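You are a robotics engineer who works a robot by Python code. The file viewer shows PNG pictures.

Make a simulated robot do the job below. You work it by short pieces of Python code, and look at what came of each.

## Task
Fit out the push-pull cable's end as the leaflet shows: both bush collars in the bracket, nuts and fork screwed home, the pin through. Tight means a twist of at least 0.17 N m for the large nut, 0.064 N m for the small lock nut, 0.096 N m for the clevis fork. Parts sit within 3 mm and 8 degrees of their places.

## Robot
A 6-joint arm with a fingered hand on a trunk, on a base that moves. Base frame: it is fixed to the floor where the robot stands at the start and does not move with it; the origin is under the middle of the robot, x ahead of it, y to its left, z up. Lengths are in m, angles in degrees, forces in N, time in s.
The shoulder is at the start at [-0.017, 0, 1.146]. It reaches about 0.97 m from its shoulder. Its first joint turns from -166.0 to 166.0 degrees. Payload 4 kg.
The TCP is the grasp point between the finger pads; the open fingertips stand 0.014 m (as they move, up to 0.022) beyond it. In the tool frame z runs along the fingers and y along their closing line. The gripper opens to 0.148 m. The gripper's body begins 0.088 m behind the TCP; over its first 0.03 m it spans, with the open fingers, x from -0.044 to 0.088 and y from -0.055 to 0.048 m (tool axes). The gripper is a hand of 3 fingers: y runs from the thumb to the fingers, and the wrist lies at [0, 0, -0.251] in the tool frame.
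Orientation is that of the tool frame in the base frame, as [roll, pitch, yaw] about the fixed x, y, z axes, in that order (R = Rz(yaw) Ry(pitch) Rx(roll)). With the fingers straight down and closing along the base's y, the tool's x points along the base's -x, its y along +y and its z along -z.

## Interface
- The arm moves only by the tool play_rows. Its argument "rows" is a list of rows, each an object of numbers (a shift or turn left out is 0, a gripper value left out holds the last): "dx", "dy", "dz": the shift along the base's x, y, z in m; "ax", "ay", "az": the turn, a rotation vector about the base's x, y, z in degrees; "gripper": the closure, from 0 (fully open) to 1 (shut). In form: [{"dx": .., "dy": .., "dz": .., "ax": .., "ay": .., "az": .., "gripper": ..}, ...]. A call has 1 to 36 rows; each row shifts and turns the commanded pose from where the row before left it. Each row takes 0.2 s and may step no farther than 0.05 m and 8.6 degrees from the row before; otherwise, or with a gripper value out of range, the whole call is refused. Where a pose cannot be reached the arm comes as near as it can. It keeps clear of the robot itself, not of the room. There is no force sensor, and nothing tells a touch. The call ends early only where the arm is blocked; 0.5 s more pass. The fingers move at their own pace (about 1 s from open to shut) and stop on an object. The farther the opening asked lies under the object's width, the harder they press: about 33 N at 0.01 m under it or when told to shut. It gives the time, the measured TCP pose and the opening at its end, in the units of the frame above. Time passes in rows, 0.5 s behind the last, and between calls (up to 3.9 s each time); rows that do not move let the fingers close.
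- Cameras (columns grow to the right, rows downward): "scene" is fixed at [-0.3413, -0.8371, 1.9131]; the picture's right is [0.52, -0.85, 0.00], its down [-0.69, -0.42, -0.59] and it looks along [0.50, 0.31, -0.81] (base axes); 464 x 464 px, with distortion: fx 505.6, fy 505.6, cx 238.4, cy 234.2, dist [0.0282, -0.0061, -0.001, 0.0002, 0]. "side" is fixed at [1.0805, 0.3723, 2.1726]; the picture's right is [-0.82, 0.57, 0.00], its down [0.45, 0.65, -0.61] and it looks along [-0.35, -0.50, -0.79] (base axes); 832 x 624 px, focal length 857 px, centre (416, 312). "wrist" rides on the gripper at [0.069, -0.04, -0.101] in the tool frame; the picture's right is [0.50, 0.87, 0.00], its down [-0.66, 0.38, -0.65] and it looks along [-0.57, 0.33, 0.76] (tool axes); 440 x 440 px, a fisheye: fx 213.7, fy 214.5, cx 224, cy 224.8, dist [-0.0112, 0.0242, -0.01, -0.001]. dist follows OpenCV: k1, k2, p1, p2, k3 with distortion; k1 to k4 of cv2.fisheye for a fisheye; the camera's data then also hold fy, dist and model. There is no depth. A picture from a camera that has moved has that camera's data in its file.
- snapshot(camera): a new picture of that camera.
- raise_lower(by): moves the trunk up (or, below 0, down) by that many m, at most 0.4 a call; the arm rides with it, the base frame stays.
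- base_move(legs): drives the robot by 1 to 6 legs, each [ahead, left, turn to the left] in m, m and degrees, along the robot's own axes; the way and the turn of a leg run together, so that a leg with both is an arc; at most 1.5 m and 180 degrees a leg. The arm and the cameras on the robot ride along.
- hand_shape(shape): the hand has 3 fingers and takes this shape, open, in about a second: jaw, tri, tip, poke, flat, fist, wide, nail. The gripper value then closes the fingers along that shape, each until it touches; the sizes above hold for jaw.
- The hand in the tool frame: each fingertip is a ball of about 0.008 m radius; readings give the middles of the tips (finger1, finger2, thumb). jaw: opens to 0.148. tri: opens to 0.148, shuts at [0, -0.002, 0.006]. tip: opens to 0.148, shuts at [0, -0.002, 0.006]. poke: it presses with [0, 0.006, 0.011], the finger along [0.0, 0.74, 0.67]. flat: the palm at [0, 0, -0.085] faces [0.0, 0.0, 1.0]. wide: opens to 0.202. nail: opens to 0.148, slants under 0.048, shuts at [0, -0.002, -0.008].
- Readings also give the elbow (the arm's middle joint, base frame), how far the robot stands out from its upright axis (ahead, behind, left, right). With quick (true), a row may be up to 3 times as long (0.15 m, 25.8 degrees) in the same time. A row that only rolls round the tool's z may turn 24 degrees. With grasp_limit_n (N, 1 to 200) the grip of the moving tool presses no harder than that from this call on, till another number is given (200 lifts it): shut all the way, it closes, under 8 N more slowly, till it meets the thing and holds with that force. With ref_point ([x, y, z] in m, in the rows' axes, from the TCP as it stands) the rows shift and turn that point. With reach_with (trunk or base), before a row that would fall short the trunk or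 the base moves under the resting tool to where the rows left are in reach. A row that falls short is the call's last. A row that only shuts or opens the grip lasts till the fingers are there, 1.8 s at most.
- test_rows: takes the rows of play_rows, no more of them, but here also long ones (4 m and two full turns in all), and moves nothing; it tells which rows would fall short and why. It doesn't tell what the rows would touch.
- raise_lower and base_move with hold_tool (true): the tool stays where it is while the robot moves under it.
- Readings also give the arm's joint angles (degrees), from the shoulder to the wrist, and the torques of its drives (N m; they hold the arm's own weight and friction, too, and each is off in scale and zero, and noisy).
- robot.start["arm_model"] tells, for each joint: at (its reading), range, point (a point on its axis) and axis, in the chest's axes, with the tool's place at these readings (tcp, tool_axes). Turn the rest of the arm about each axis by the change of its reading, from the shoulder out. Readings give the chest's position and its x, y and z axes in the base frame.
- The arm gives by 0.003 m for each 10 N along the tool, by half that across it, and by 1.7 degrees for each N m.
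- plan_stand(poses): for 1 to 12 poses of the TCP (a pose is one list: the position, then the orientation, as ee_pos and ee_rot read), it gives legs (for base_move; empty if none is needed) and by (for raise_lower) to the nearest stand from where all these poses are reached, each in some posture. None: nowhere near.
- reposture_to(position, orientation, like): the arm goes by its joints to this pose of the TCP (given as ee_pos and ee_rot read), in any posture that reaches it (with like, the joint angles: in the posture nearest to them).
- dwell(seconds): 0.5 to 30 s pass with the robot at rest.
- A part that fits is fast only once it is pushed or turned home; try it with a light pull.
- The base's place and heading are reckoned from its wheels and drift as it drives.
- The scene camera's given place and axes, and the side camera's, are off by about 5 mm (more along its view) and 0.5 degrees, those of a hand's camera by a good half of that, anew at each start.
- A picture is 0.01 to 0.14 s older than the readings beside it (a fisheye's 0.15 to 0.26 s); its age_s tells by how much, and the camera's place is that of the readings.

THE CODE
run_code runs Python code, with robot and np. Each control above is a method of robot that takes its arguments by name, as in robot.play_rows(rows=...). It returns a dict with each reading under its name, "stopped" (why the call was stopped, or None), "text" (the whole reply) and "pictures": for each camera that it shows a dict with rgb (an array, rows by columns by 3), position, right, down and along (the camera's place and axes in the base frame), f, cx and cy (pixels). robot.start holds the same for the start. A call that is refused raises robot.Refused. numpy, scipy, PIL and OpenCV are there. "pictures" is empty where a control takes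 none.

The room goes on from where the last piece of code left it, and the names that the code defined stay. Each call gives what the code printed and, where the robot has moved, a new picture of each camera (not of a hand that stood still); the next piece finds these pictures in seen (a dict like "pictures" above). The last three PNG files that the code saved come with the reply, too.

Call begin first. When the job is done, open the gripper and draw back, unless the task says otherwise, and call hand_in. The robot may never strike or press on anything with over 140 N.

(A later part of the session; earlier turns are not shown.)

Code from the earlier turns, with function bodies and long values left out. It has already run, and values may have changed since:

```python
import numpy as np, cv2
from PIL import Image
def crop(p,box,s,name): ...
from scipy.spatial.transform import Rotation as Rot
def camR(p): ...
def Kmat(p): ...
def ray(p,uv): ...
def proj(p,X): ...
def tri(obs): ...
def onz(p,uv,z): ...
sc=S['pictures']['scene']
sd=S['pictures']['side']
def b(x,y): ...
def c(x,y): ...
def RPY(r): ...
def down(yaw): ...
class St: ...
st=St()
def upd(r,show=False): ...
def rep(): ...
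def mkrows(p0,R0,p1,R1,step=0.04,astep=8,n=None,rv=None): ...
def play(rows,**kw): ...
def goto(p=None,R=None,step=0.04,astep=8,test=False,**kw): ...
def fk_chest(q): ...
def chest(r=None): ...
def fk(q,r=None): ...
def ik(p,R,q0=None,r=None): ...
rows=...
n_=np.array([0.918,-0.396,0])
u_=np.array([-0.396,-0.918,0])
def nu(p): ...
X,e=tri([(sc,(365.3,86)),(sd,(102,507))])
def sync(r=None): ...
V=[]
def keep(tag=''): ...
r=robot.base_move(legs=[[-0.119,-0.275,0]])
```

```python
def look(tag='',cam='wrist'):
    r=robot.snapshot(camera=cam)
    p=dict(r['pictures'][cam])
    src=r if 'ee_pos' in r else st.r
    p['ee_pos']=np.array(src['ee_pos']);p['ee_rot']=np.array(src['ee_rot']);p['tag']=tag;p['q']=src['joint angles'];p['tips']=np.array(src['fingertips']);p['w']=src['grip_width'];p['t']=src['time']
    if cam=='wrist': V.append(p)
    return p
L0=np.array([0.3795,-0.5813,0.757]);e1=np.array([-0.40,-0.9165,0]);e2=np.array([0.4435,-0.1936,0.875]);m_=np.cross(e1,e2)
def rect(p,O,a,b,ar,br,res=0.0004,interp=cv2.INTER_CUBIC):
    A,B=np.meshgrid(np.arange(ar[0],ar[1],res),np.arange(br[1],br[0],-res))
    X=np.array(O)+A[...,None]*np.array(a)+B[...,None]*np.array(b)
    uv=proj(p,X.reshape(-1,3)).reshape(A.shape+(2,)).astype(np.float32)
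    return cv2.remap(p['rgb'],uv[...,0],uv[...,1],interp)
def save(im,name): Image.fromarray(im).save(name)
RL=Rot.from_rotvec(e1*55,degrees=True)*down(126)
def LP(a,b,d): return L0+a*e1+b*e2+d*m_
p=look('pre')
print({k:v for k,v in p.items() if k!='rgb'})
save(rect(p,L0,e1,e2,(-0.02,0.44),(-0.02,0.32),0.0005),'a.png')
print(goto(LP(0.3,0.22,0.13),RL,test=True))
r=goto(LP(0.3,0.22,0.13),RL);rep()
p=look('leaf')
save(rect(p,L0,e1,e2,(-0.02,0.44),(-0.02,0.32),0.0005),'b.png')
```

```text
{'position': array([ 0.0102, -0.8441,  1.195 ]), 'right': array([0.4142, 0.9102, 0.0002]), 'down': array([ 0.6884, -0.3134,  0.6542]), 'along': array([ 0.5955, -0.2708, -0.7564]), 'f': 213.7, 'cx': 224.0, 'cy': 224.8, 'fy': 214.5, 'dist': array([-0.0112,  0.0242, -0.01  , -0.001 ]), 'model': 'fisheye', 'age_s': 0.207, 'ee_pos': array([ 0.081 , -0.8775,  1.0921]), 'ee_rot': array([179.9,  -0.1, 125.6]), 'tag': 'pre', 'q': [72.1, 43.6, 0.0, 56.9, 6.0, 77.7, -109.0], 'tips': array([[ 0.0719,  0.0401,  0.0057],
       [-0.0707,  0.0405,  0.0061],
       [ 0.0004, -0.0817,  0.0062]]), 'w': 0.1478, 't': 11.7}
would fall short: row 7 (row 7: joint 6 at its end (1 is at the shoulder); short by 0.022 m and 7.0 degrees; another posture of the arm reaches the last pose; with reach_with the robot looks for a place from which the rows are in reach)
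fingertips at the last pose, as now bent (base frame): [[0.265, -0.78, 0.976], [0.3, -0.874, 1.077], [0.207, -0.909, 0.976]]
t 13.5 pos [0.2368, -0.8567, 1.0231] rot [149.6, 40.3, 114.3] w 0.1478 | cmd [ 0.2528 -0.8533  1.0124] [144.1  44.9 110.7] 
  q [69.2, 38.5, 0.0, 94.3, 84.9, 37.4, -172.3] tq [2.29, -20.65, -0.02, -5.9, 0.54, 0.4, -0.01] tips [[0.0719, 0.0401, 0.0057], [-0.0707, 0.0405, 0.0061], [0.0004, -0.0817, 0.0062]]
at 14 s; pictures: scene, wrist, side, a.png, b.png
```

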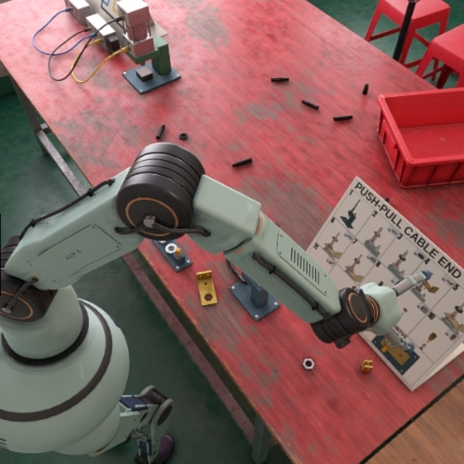

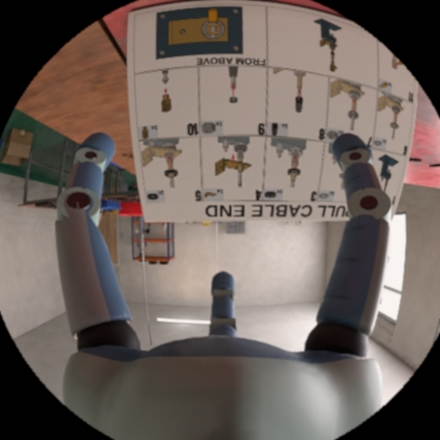

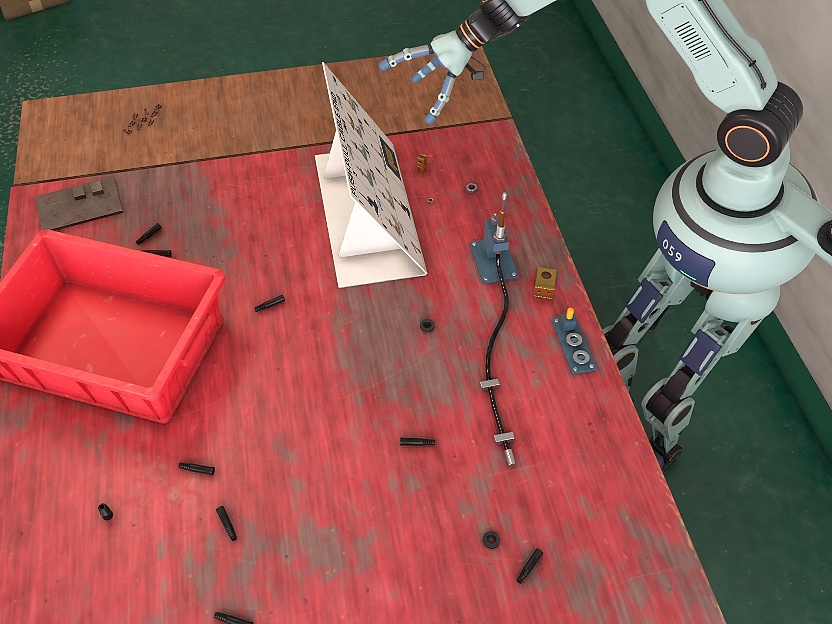

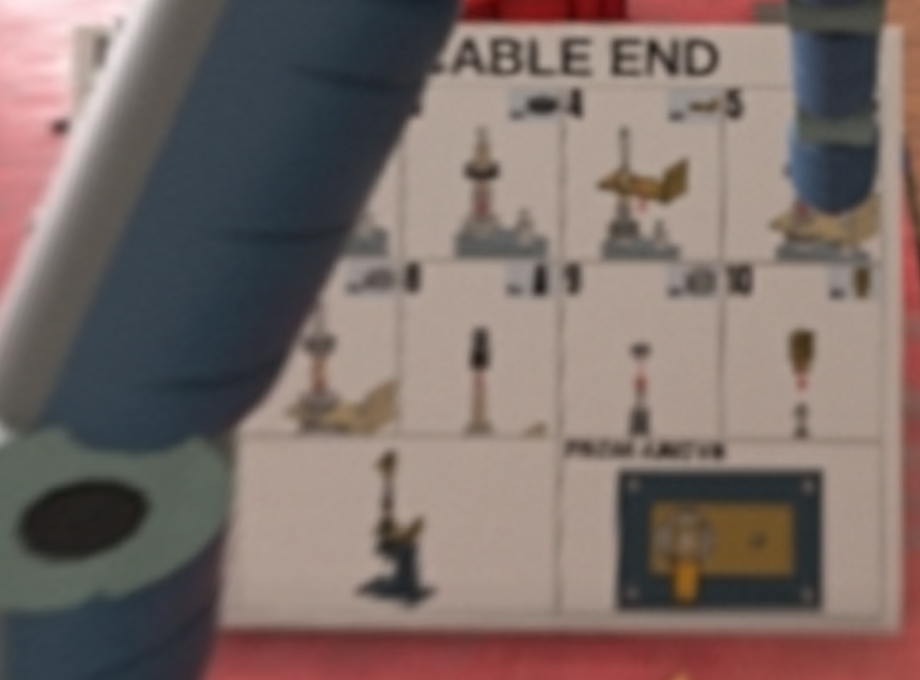

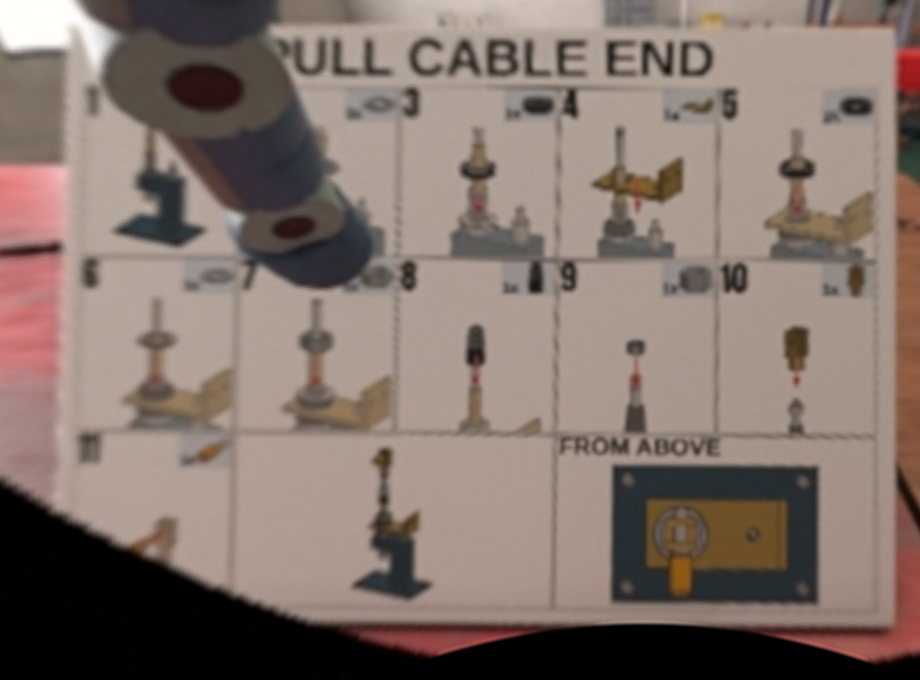

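```python
def goto(p=None,R=None,step=0.04,astep=8,test=False,check=True,rv=None,**kw):
    p=st.p if p is None else np.array(p,float)
    R=st.R if R is None else (down(R) if np.isscalar(R) else R)
    rows=mkrows(st.p,st.R,p,R,step,astep,rv=rv)
    rows=[{k:float(v) for k,v in w.items()} for w in rows]
    if test or check:
        tr=rows if len(rows)<=36 else [{k:float(v) for k,v in w.items()} for w in mkrows(st.p,st.R,p,R,n=30,rv=rv)]
        t=robot.test_rows(rows=tr)['text']
        if test: return t
        if 'would fall short' in t: raise Exception(t)
    r=play(rows,**kw)
    e=np.linalg.norm(np.array(r['ee_pos'])-st.p)
    if e>0.004: print('pos err',np.array(r['ee_pos'])-st.p)
    return r
sync()
RL=Rot.from_rotvec(e1*46,degrees=True)*down(126-12)
goto(LP(0.3,0.22,0.13),RL);rep()
LV=[]
for (a,b_,d) in [(0.31,0.17,0.07),(0.31,0.27,0.07),(0.2,0.28,0.07)]:
    goto(LP(a,b_,d),RL);rep()
    LV.append(look('leaf'))
save(rect(LV[0],L0,e1,e2,(0.12,0.43),(0.0,0.19),0.00025),'a.png')
save(rect(LV[1],L0,e1,e2,(0.14,0.43),(0.09,0.28),0.00025),'b.png')
save(rect(LV[2],L0,e1,e2,(0.0,0.29),(0.09,0.28),0.00025),'c.png')
```

```text
t 14.4 pos [0.2548, -0.8512, 1.0127] rot [144.7, 32.1, 103.5] w 0.1478 | cmd [ 0.2528 -0.8533  1.0124] [145.1  32.1 103.7] 
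  q [66.7, 39.4, 0.0, 92.5, 81.0, 34.7, -155.5] tq [1.81, -21.8, 0.13, -5.92, 0.46, 0.31, -0.03] tips [[0.0719, 0.0401, 0.0057], [-0.0707, 0.0405, 0.0061], [0.0004, -0.0817, 0.0062]]
t 15.2 pos [0.275, -0.874, 0.9402] rot [144.8, 32.1, 103.5] w 0.1478 | cmd [ 0.2748 -0.8738  0.9396] [145.1  32.1 103.7] 
  q [64.9, 50.0, 0.0, 85.0, 86.6, 33.2, -160.8] tq [2.22, -23.07, 0.06, -5.32, 0.39, 0.22, -0.01] tips [[0.0719, 0.0401, 0.0057], [-0.0707, 0.0405, 0.0061], [0.0004, -0.0817, 0.0062]]
t 16.3 pos [0.3191, -0.8915, 1.0267] rot [144.8, 32.0, 103.6] w 0.1478 | cmd [ 0.3191 -0.8932  1.0271] [145.1  32.1 103.7] 
  q [62.7, 46.4, 0.0, 74.6, 66.8, 34.6, -135.4] tq [2.12, -23.52, 0.12, -6.99, 0.34, 0.05, 0.06] tips [[0.0719, 0.0401, 0.0057], [-0.0707, 0.0405, 0.0061], [0.0004, -0.0817, 0.0062]]
t 17.5 pos [0.3687, -0.7934, 1.035] rot [144.6, 32.3, 103.5] w 0.1478 | cmd [ 0.3675 -0.7943  1.0359] [145.1  32.1 103.7] 
  q [53.5, 36.9, 0.0, 90.2, 78.3, 25.4, -142.7] tq [1.81, -21.22, 0.1, -6.48, 0.28, 0.16, 0.05] tips [[0.0719, 0.0401, 0.0057], [-0.0707, 0.0405, 0.0061], [0.0004, -0.0817, 0.0062]]
at 17 s; pictures: scene, wrist, side, a.png, b.png, c.png
```

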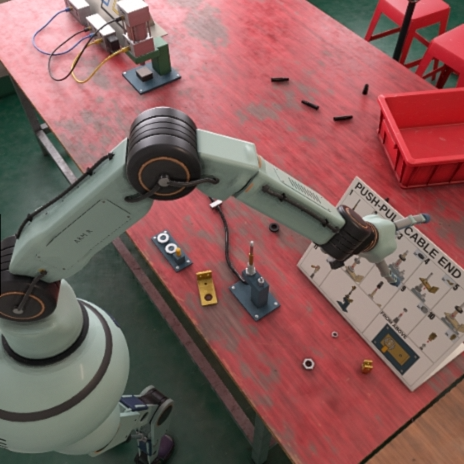

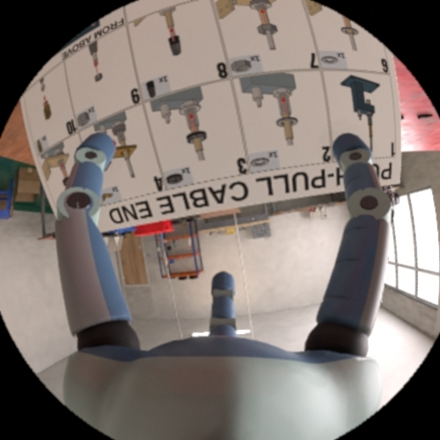

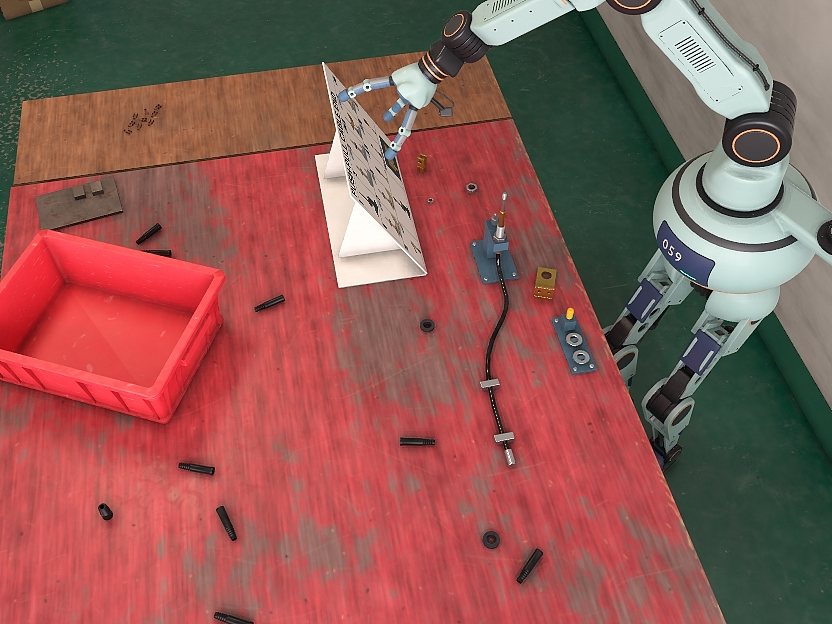

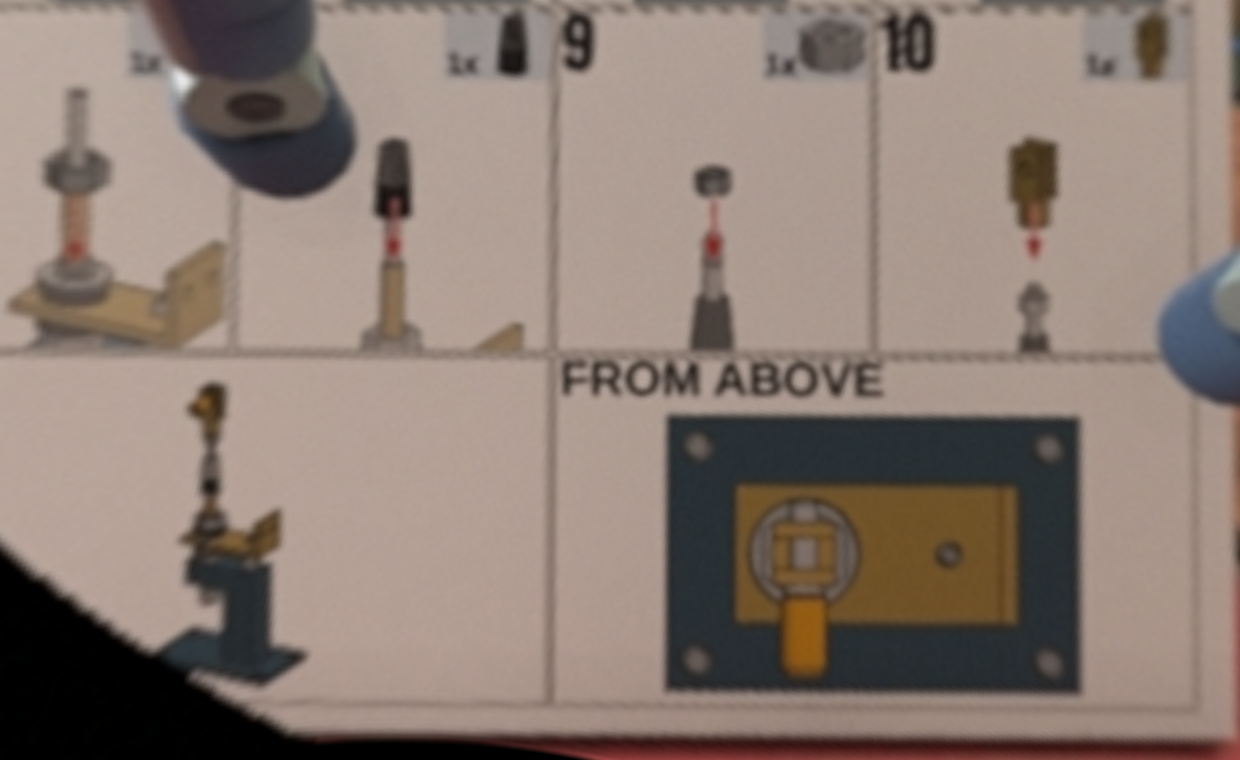

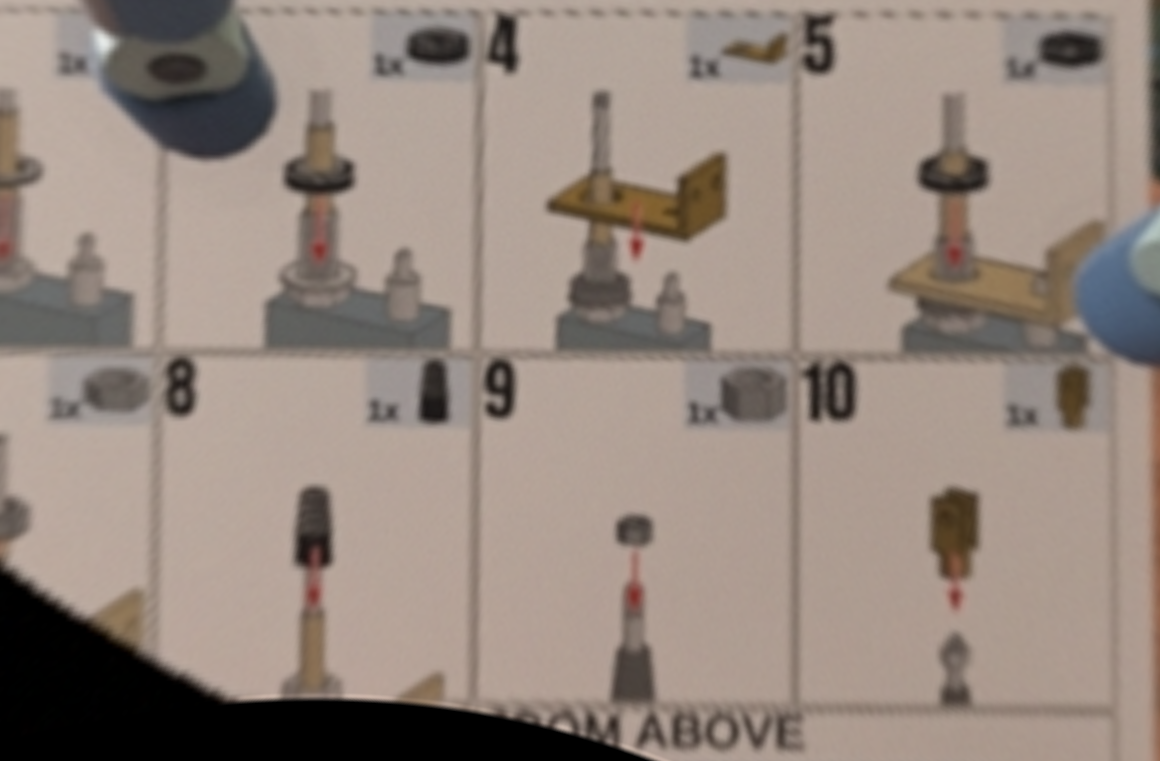

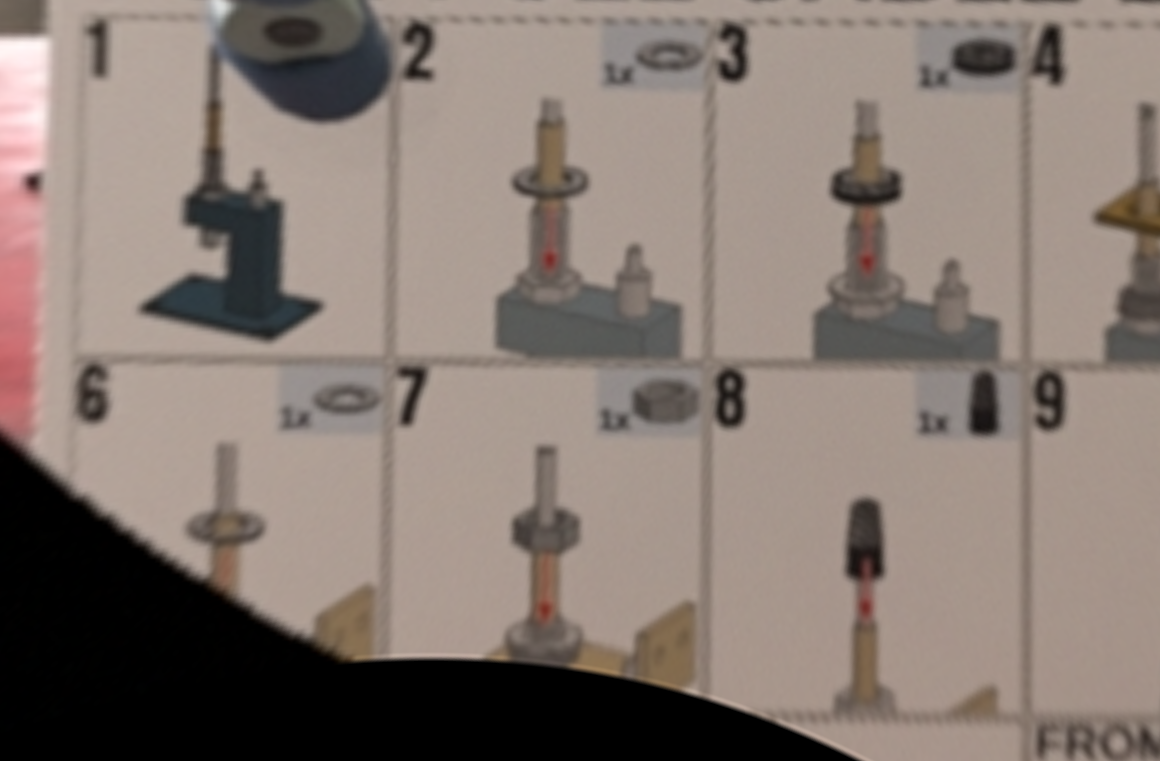

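```python
goto(LP(0.17,0.17,0.075),RL);rep()
LV.append(look('leaf'))
save(rect(LV[-1],L0,e1,e2,(0.0,0.25),(0.0,0.19),0.0002),'a.png')
goto(LP(0.2,0.26,0.14),RL)
goto([0.2,-0.65,1.08],down(100));rep()
```

```text
Traceback (most recent call last):
  File "code10", line 2, in <module>
    goto(LP(0.17,0.17,0.075),RL);rep()
    ~~~~^^^^^^^^^^^^^^^^^^^^^^^^
  File "code9", line 11, in goto
    if 'would fall short' in t: raise Exception(t)
                                ^^^^^^^^^^^^^^^^^^
Exception: would fall short: row 3 (row 3: joint 6 at its end (1 is at the shoulder); short by 0.027 m and 1.0 degrees; another posture of the arm reaches the last pose; with reach_with the robot looks for a place from which the rows are in reach)
fingertips at the last pose, as now bent (base frame): [[0.347, -0.666, 0.919], [0.375, -0.783, 0.995], [0.272, -0.785, 0.897]]
at 17 s; pictures: scene, wrist, side
```

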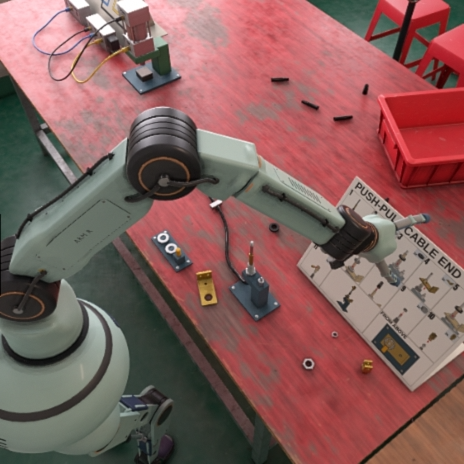

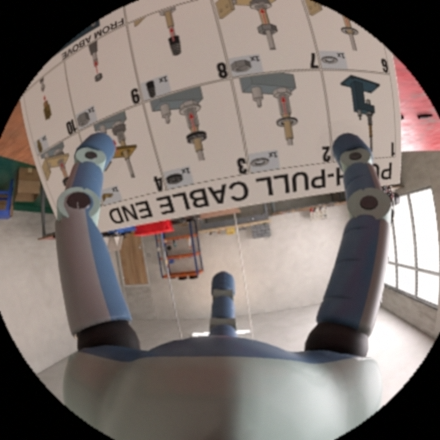

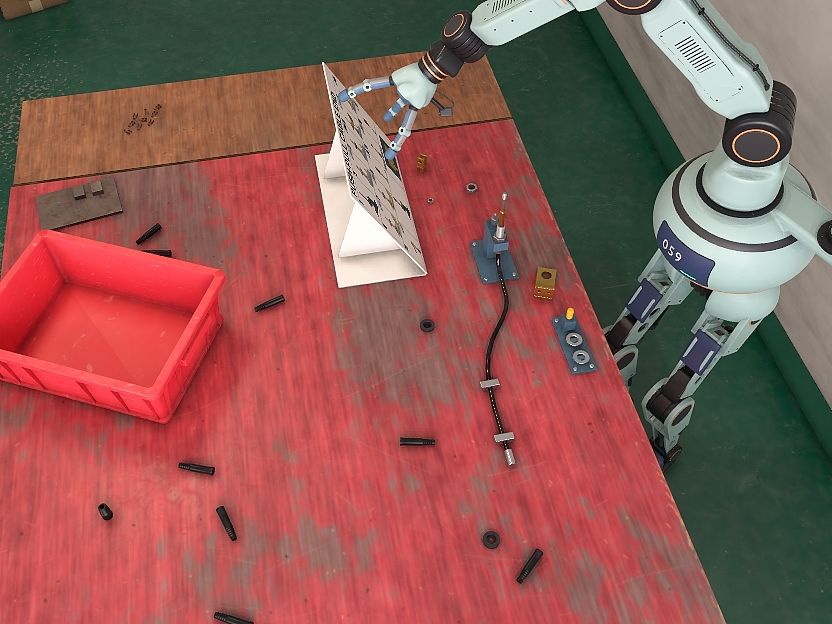

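```python
CAMT=np.array([0.069,-0.04,-0.101])
def handpts(p,R,tips=None):
    tips=np.array(st.r['fingertips'] if tips is None else tips)
    return np.array(p)+R.apply(np.vstack([tips,CAMT,[0,0,-0.251]]))
RL2=Rot.from_rotvec(e1*22,degrees=True)*down(126-12)
P2=LP(0.15,0.14,0.095)
h=handpts(P2,RL2);print((h-L0)@m_,[nu(x) for x in h])
goto(LP(0.19,0.24,0.11),RL2)
goto(P2,RL2);rep()
LV.append(look('leaf'))
save(rect(LV[-1],L0,e1,e2,(0.0,0.25),(0.0,0.19),0.0002),'a.png')
goto(LP(0.2,0.26,0.14),RL2)
goto([0.2,-0.65,1.08],down(100));rep()
```

```text
[0.1069 0.0401 0.1251 0.2225 0.2899] [array([0.541, 0.455, 0.91 ]), array([0.638, 0.551, 0.95 ]), array([0.513, 0.593, 0.899]), array([0.453, 0.516, 0.99 ]), array([0.469, 0.533, 1.158])]
pos err [ 0.002   0.0037 -0.0006]
t 19.5 pos [0.3056, -0.7119, 0.9271] rot [164.5, 16.0, 111.9] w 0.1478 | cmd [ 0.3054 -0.7126  0.9255] [164.8  16.1 111.8] 
  q [48.8, 38.2, 0.0, 97.2, 35.5, 24.2, -102.5] tq [1.68, -21.33, 0.08, -5.61, 0.07, -0.14, 0.06] tips [[0.0719, 0.0401, 0.0057], [-0.0707, 0.0405, 0.0061], [0.0004, -0.0817, 0.0062]]
t 21.9 pos [0.2018, -0.6486, 1.08] rot [179.7, 0.4, 99.7] w 0.1478 | cmd [ 0.2  -0.65  1.08] [180.  -0. 100.] 
  q [50.1, 19.4, 0.0, 97.2, 5.8, 59.0, -62.8] tq [1.66, -16.63, 0.17, -6.44, -0.07, 0.03, -0.03] tips [[0.0719, 0.0401, 0.0057], [-0.0707, 0.0405, 0.0061], [0.0004, -0.0817, 0.0062]]
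at 22 s; pictures: scene, wrist, side, a.png
```

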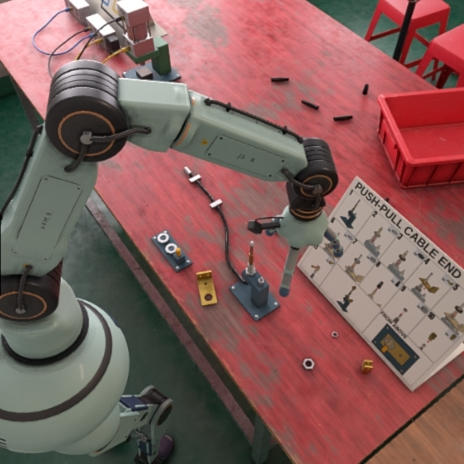

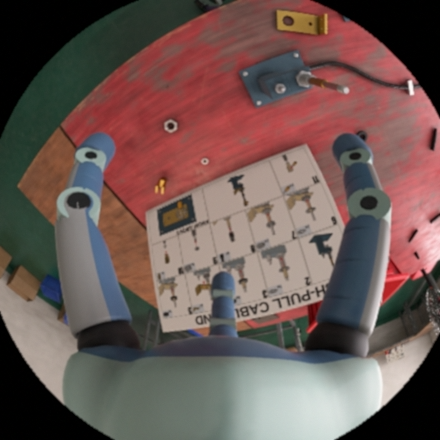

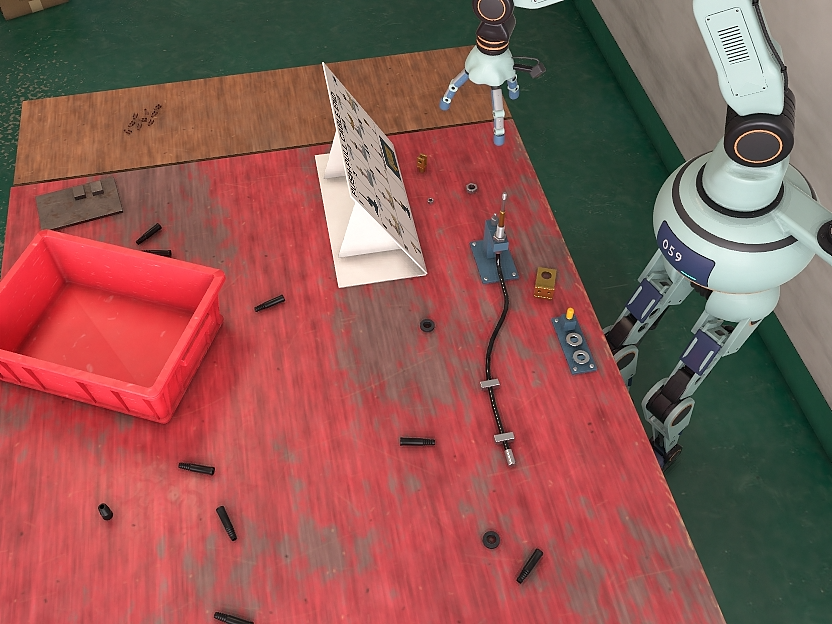

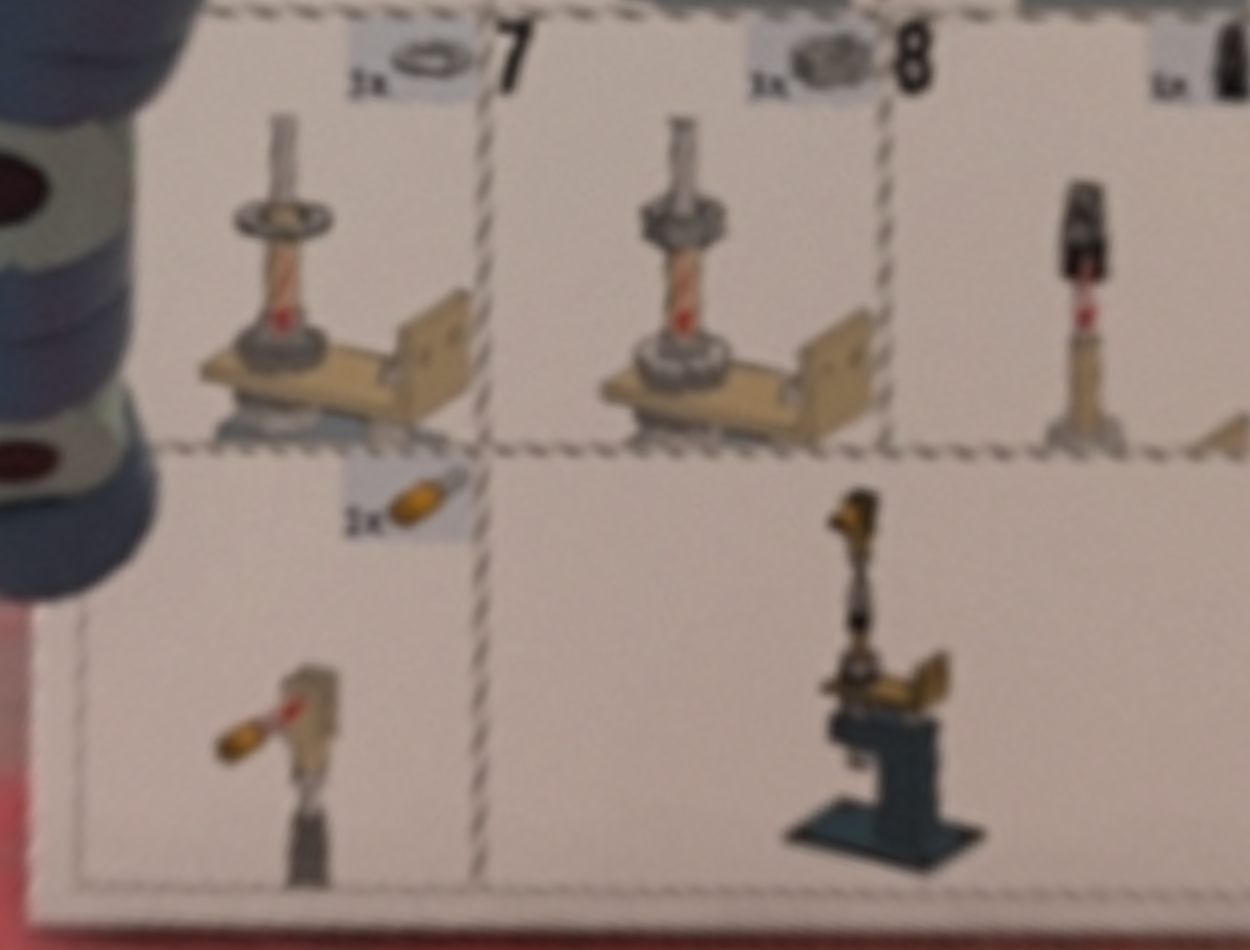

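```python
def dwell(s=0.5,show=False):
    r=robot.dwell(seconds=s);upd(r,show);return r
for i in range(3): dwell(0.5,True)
V.clear()
ROD=np.array([0.245,-0.515,0.98])
for i,(dx,dy,z,yaw) in enumerate([(-0.02,-0.05,1.05,120),(0,0,1.03,80),(0.0,0.03,1.03,30),(0.0,0.0,1.03,-20),(-0.02,0.0,1.03,-70),(-0.03,0,1.03,-120)]):
    goto([ROD[0]+dx,ROD[1]+dy,z],yaw);dwell(0.5,True);look('cal')
def sheet(ps,name,s=1,n=3):
    ims=[cv2.resize(p['rgb'] if isinstance(p,dict) else p,None,fx=s,fy=s,interpolation=cv2.INTER_CUBIC) for p in ps]
    while len(ims)%n: ims.append(ims[0]*0)
    save(np.vstack([np.hstack(ims[i:i+n]) for i in range(0,len(ims),n)]),name)
sheet(V,'a.png',1.2)
```

```text
t 22.4 pos [0.2017, -0.6487, 1.0798] rot [179.7, 0.2, 99.9] w 0.1478 | cmd [ 0.2  -0.65  1.08] [180.  -0. 100.] 
  q [50.1, 19.6, 0.0, 97.0, 5.8, 59.3, -62.8] tq [1.23, -16.47, 0.2, -6.37, 0.02, 0.1, 0.03] tips [[0.0719, 0.0401, 0.0057], [-0.0707, 0.0405, 0.0061], [0.0004, -0.0817, 0.0062]]
t 22.9 pos [0.2018, -0.6487, 1.0798] rot [179.7, 0.2, 99.9] w 0.1478 | cmd [ 0.2  -0.65  1.08] [180.  -0. 100.] 
  q [50.1, 19.6, 0.0, 97.0, 5.8, 59.3, -62.8] tq [1.19, -17.06, 0.32, -6.15, 0.02, 0.02, 0.01] tips [[0.0719, 0.0401, 0.0057], [-0.0707, 0.0405, 0.0061], [0.0004, -0.0817, 0.0062]]
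t 23.4 pos [0.2018, -0.6487, 1.0799] rot [179.7, 0.2, 99.9] w 0.1478 | cmd [ 0.2  -0.65  1.08] [180.  -0. 100.] 
  q [50.1, 19.6, 0.0, 97.0, 5.8, 59.3, -62.8] tq [1.21, -16.96, 0.19, -6.31, 0.0, 0.06, 0.03] tips [[0.0719, 0.0401, 0.0057], [-0.0707, 0.0405, 0.0061], [0.0004, -0.0817, 0.0062]]
t 24.9 pos [0.2256, -0.5643, 1.0505] rot [-179.9, 0.0, 119.9] w 0.1478 | cmd [ 0.225 -0.565  1.05 ] [-180.    0.  120.] 
  q [40.1, 15.6, 0.0, 107.6, 5.0, 52.2, -73.2] tq [1.06, -15.25, 0.18, -5.97, 0.06, 0.09, -0.01] tips [[0.0719, 0.0401, 0.0057], [-0.0707, 0.0405, 0.0061], [0.0004, -0.0817, 0.0062]]
t 26.7 pos [0.2463, -0.5133, 1.0297] rot [179.8, 0.0, 79.8] w 0.1478 | cmd [ 0.245 -0.515  1.03 ] [180.   0.  80.] 
  q [33.2, 15.3, 0.0, 111.5, 4.6, 48.0, -26.0] tq [1.04, -15.18, 0.07, -5.62, 0.02, 0.05, -0.01] tips [[0.0719, 0.0401, 0.0057], [-0.0707, 0.0405, 0.0061], [0.0004, -0.0817, 0.0062]]
t 29.0 pos [0.2479, -0.4843, 1.0294] rot [179.8, 0.4, 30.3] w 0.1478 | cmd [ 0.245 -0.485  1.03 ] [180.   0.  30.] 
  q [29.6, 13.3, 0.0, 114.4, 3.8, 46.9, 27.6] tq [0.72, -14.33, 0.01, -5.46, 0.07, 0.07, -0.03] tips [[0.0719, 0.0401, 0.0057], [-0.0707, 0.0405, 0.0061], [0.0004, -0.0817, 0.0062]]
t 31.3 pos [0.2455, -0.5144, 1.0298] rot [179.8, 0.1, -20.1] w 0.1478 | cmd [ 0.245 -0.515  1.03 ] [180.   0. -20.] 
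  q [33.2, 15.4, 0.0, 111.4, 4.4, 48.1, 74.0] tq [0.8, -15.13, 0.12, -5.53, 0.03, 0.0, -0.02] tips [[0.0719, 0.0401, 0.0057], [-0.0707, 0.0405, 0.0061], [0.0004, -0.0817, 0.0062]]
t 33.6 pos [0.2267, -0.5141, 1.0286] rot [-179.9, 0.1, -70.0] w 0.1478 | cmd [ 0.225 -0.515  1.03 ] [-180.    0.  -70.] 
  q [34.8, 13.4, 0.0, 114.8, 5.0, 46.9, 121.8] tq [0.82, -14.48, 0.11, -5.53, 0.02, -0.02, 0.01] tips [[0.0719, 0.0401, 0.0057], [-0.0707, 0.0405, 0.0061], [0.0004, -0.0817, 0.0062]]
t 35.8 pos [0.2171, -0.5141, 1.0292] rot [180.0, 0.1, -119.7] w 0.1478 | cmd [ 0.215 -0.515  1.03 ] [ 180.    0. -120.] 
  q [35.5, 12.4, 0.0, 116.4, 5.1, 46.2, 170.7] tq [0.69, -14.04, 0.13, -5.44, 0.0, -0.02, -0.02] tips [[0.0719, 0.0401, 0.0057], [-0.0707, 0.0405, 0.0061], [0.0004, -0.0817, 0.0062]]
at 36 s; pictures: scene, wrist, side, a.png
```

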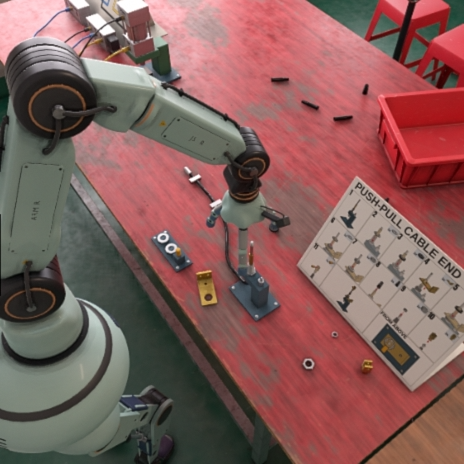

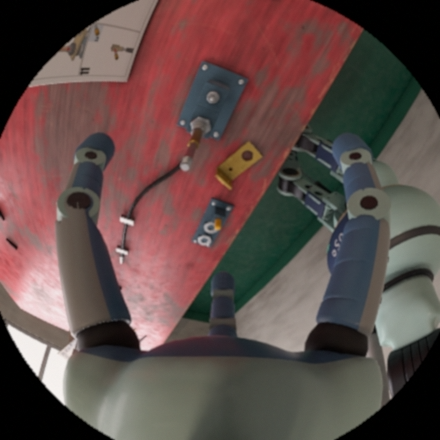

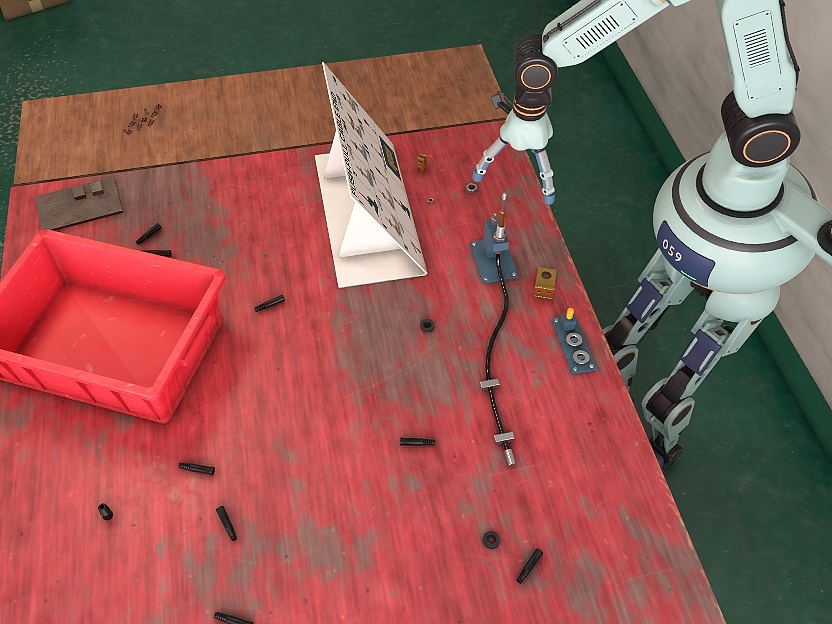

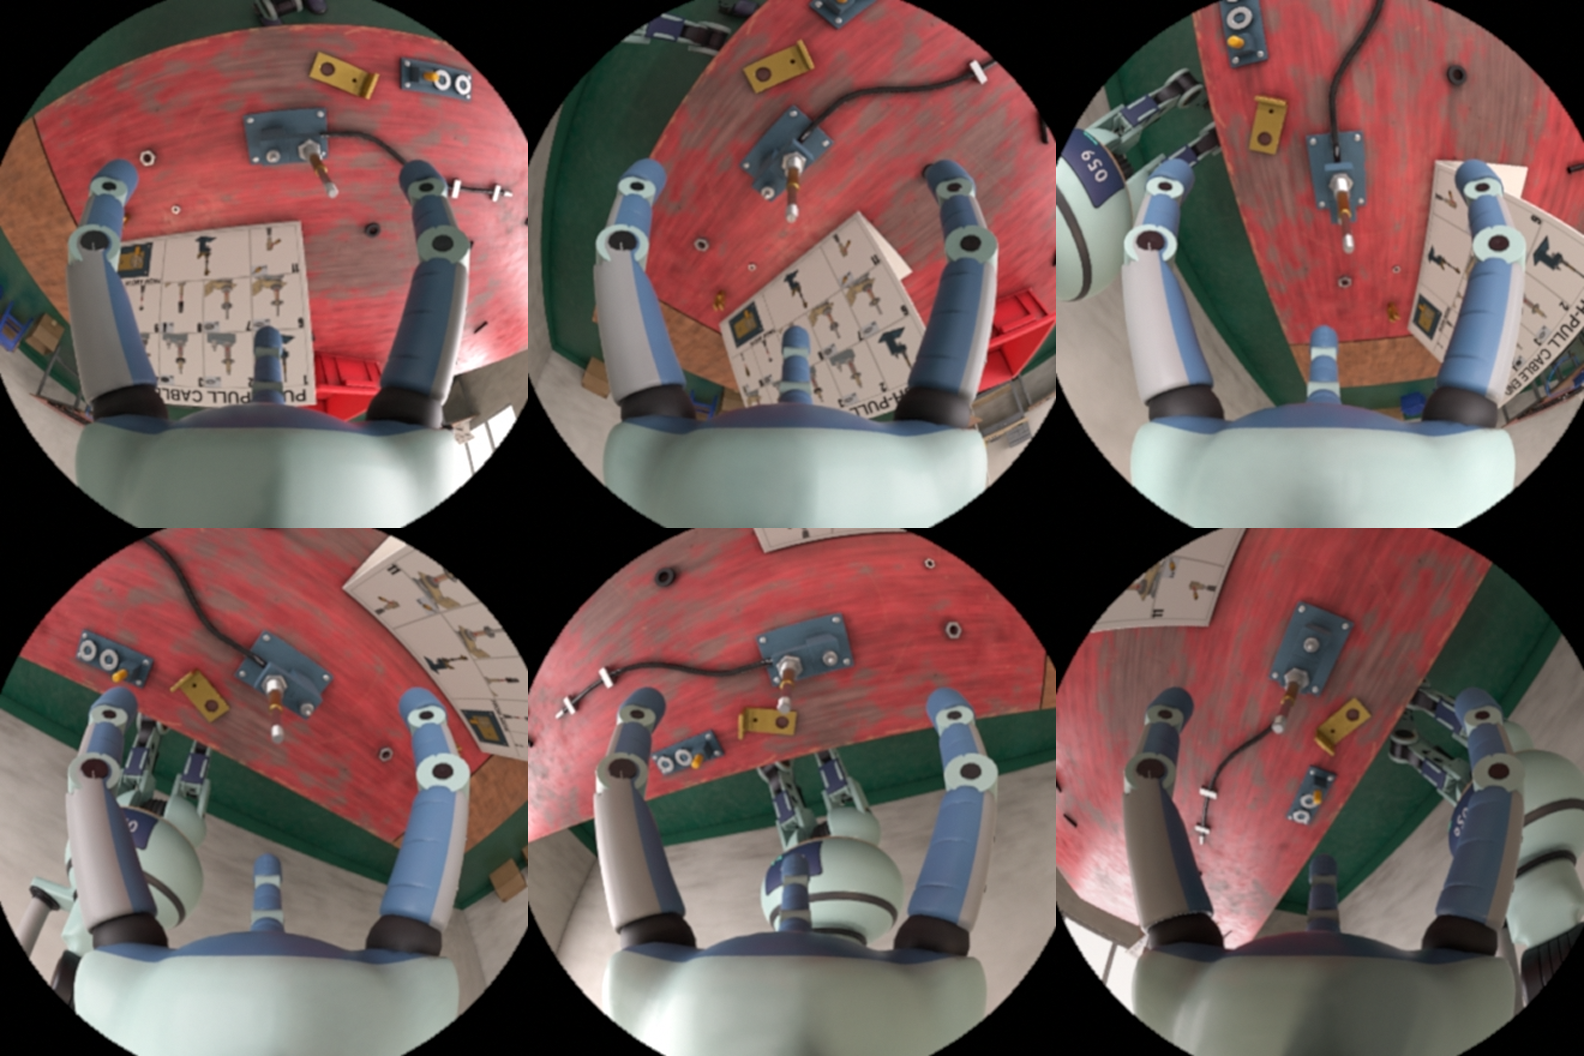

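```python
for p in V:
    R=RPY(p['ee_rot']);print(R.inv().apply(p['position']-p['ee_pos']),(R.inv()*Rot.from_matrix(camR(p).T)).as_rotvec(degrees=True))
ims=[rect(p,[0,0,0.755],[1,0,0],[0,1,0],(0.05,0.5),(-0.8,-0.2),0.001) for p in V]
sheet(ims,'a.png',1.1)
```

```text
[ 0.0688 -0.0381 -0.1015] [-36.984  -21.2504  57.3048]
[ 0.0684 -0.0387 -0.1022] [-36.9023 -21.4538  57.3601]
[ 0.067  -0.0401 -0.1026] [-36.9058 -21.2511  57.5034]
[ 0.0698 -0.039  -0.1024] [-36.8023 -21.4106  57.5053]
[ 0.067  -0.0401 -0.1022] [-36.9542 -21.2258  57.3521]
[ 0.0693 -0.0394 -0.1018] [-36.9627 -21.3371  57.417 ]
at 36 s; pictures: a.png
```

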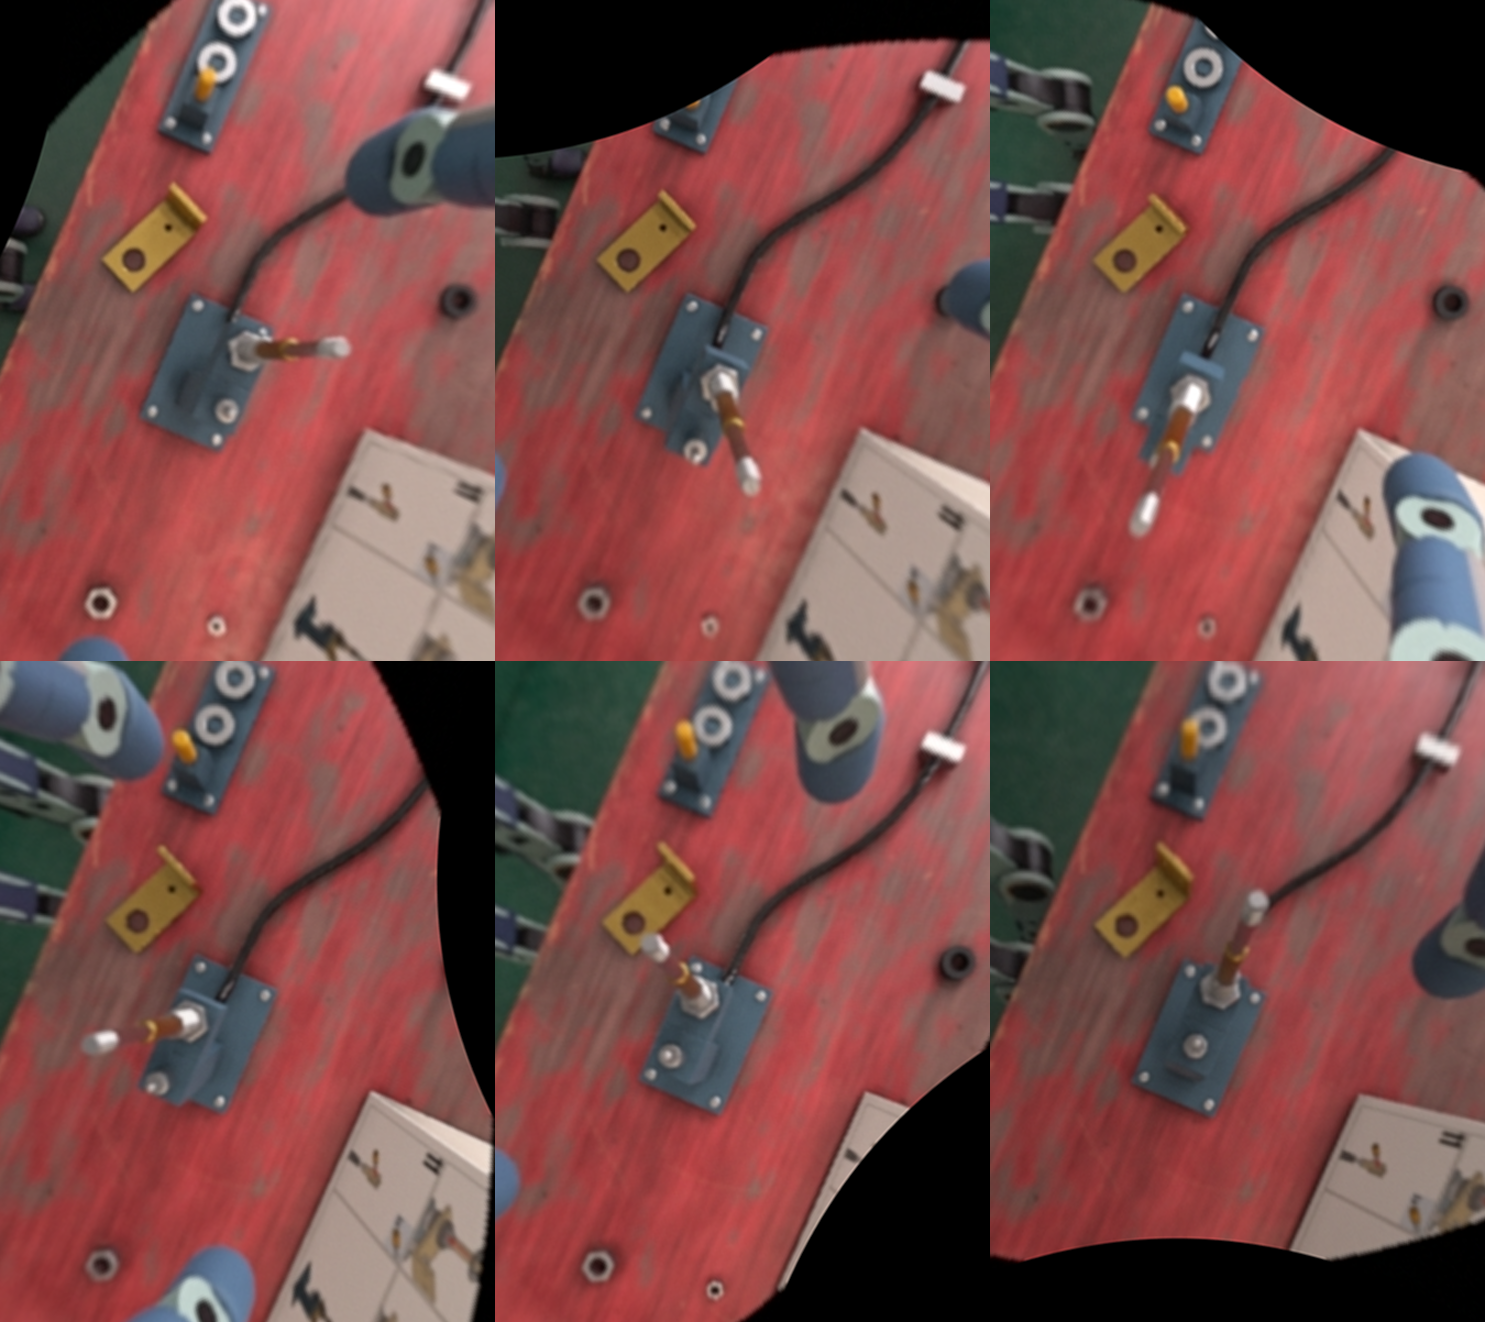

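```python
from scipy.optimize import least_squares
from scipy import ndimage as ndi
def tablemask(p):
    im=cv2.GaussianBlur(p['rgb'],(0,0),0.8).astype(float)
    r,g,b=im[...,0],im[...,1],im[...,2]
    m=(r>1.17*g)&(r>1.15*b)&(r>60)&(g<1.28*b)
    yy,xx=np.mgrid[:440,:440]
    m&=np.hypot(xx-224,yy-224.8)<232
    m&=yy<335
    m=ndi.binary_opening(m,iterations=2)
    return ndi.binary_erosion(m,iterations=3,border_value=0)
ZT=0.755
def texrect(p,ar,br,res=0.001,z=None):
    z=ZT if z is None else z
    im=rect(p,[0,0,z],[1,0,0],[0,1,0],ar,br,res).astype(np.float32)+1
    q=dict(p);q['rgb']=tablemask(p).astype(np.uint8)*255
    m=rect(q,[0,0,z],[1,0,0],[0,1,0],ar,br,res,cv2.INTER_NEAREST)>0
    A,B=np.meshgrid(np.arange(ar[0],ar[1],res),np.arange(br[1],br[0],-res))
    nn=A*n_[0]+B*n_[1];uu=A*u_[0]+B*u_[1]
    m&=(nn>0.28)&(uu<0.82)&~((nn>0.56)&(uu>0.36))
    f=np.log(im[...,0])-0.5*np.log(im[...,1])-0.5*np.log(im[...,2])
    f=cv2.GaussianBlur(f,(0,0),1.2)
    return f,m
def match(f0,f1,m0,m1,x,y,h=16,s=7):
    if x-h-s<0 or y-h-s<0 or x+h+s+1>f0.shape[1] or y+h+s+1>f0.shape[0]: return None
    if not m0[y-h:y+h+1,x-h:x+h+1].all() or not m1[y-h-2:y+h+3,x-h-2:x+h+3].all(): return None
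    T=f0[y-h:y+h+1,x-h:x+h+1]
    if T.std()<0.025: return None
    c=cv2.matchTemplate(f1[y-h-s:y+h+s+1,x-h-s:x+h+s+1],T,cv2.TM_CCOEFF_NORMED)
    j,i=np.unravel_index(c.argmax(),c.shape)
    if c[j,i]<0.88 or i in(0,2*s) or j in (0,2*s): return None
    g=np.array([c[j,i+1]-c[j,i-1],c[j+1,i]-c[j-1,i]])/2
    H=np.array([[c[j,i+1]+c[j,i-1]-2*c[j,i],(c[j+1,i+1]+c[j-1,i-1]-c[j+1,i-1]-c[j-1,i+1])/4],[0,c[j+1,i]+c[j-1,i]-2*c[j,i]]]);H[1,0]=H[0,1]
    if np.linalg.eigvalsh(-H).min()<0.002: return None
    d=-np.linalg.solve(H,g)
    if np.abs(d).max()>1: return None
    return np.array([i-s,j-s])+d
def pairmatches(ps,ar,br,stp=12):
    F=[texrect(p,ar,br) for p in ps];M=[]
    for i in range(len(ps)):
        for j in range(i+1,len(ps)):
            A=[];B=[]
            for y in range(25,F[0][0].shape[0]-25,stp):
                for x in range(25,F[0][0].shape[1]-25,stp):
                    d=match(F[i][0],F[j][0],F[i][1],F[j][1],x,y)
                    if d is None: continue
                    X=np.array([ar[0]+x*.001,br[1]-y*.001,ZT]);A.append(X);B.append(X+[d[0]*.001,-d[1]*.001,0])
            if len(A)>2: M.append((i,j,proj(ps[i],np.array(A)),proj(ps[j],np.array(B))))
    return M
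M=pairmatches(V,(0.0,0.65),(-0.9,-0.15))
print([(i,j,len(a)) for i,j,a,b in M])
def camdirs(p,uv): return np.atleast_2d(ray(p,uv))@camR(p).T
D=[(i,j,camdirs(V[i],a),camdirs(V[j],b)) for i,j,a,b in M]
def resid_tex(cams,z,D):
    out=[]
    for i,j,a,b in D:
        (Ri,ti),(Rj,tj)=cams[i],cams[j]
        da=a@Ri.T;X=ti+da*((z-ti[2])/da[:,2])[:,None]
        c=(X-tj)@Rj;c/=np.linalg.norm(c,axis=1)[:,None]
        out.append((c-b).ravel()*214)
    return np.concatenate(out)
def fitmount(poses):
    def cams(x): 
        return [(R@Rot.from_rotvec(x[3:6]).as_matrix(),t+R@x[:3]) for R,t in poses]
    s=least_squares(lambda x:np.r_[resid_tex(cams(x),x[6],D),x[:3]/0.004],np.r_[np.zeros(6),ZT],loss='soft_l1',f_scale=0.5)
    print(s.x[:3]*1000,np.degrees(s.x[3:6]),s.x[6],'rms',np.sqrt(np.mean(s.fun**2)*1.5),'med',np.median(np.abs(s.fun)));return s
print('picture poses');s=fitmount([(camR(p).T,p['position']) for p in V])
RC0=Rot.from_rotvec([-36.92,-21.32,57.41],degrees=True).as_matrix();TC0=np.array([0.0684,-0.0393,-0.1021])
print('ee poses');s=fitmount([(RPY(p['ee_rot']).as_matrix()@RC0,p['ee_pos']+RPY(p['ee_rot']).apply(TC0)) for p in V])
cm=[(-0.02,-0.05,1.05,120),(0,0,1.03,80),(0.0,0.03,1.03,30),(0.0,0.0,1.03,-20),(-0.02,0.0,1.03,-70),(-0.03,0,1.03,-120)]
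print('cmd poses');s=fitmount([(down(y).as_matrix()@RC0,np.array([ROD[0]+dx,ROD[1]+dy,z])+down(y).apply(TC0)) for dx,dy,z,y in cm])
def camsfree(x): return [(camR(p).T@Rot.from_rotvec(x[6*i+3:6*i+6]).as_matrix(),p['position']+x[6*i:6*i+3]) for i,p in enumerate(V)]
s=least_squares(lambda x:np.r_[resid_tex(camsfree(x),ZT,D),x/0.01],np.zeros(36),loss='soft_l1',f_scale=0.5)
print('free rms',np.sqrt(np.mean(s.fun**2)*1.5),np.median(np.abs(s.fun)))
```

```text
[(0, 1, 267), (0, 2, 293), (0, 3, 243), (0, 4, 266), (0, 5, 257), (1, 2, 338), (1, 3, 247), (1, 4, 324), (1, 5, 165), (2, 3, 290), (2, 4, 326), (2, 5, 222), (3, 4, 284), (3, 5, 244), (4, 5, 280)]
picture poses
[  0.4843  42.824  -46.3477] [-0.2793  0.3342 -0.4951] 0.8234082672086267 rms 0.43051570987471394 med 0.19323135984415796
ee poses
[  2.711   43.4127 -48.3601] [-0.2378 -0.4689  0.2813] 0.8192230515318633 rms 0.5218134576856749 med 0.2455558761706012
cmd poses
[-1.4563 -1.5399 -1.2381] [-0.6946  0.9778 -1.1407] 0.7526309952802641 rms 0.5328585979216256 med 0.2768977388472942
free rms 0.24446121133948812 0.07819024237892247
at 36 s; pictures: none, as the robot has not moved
```

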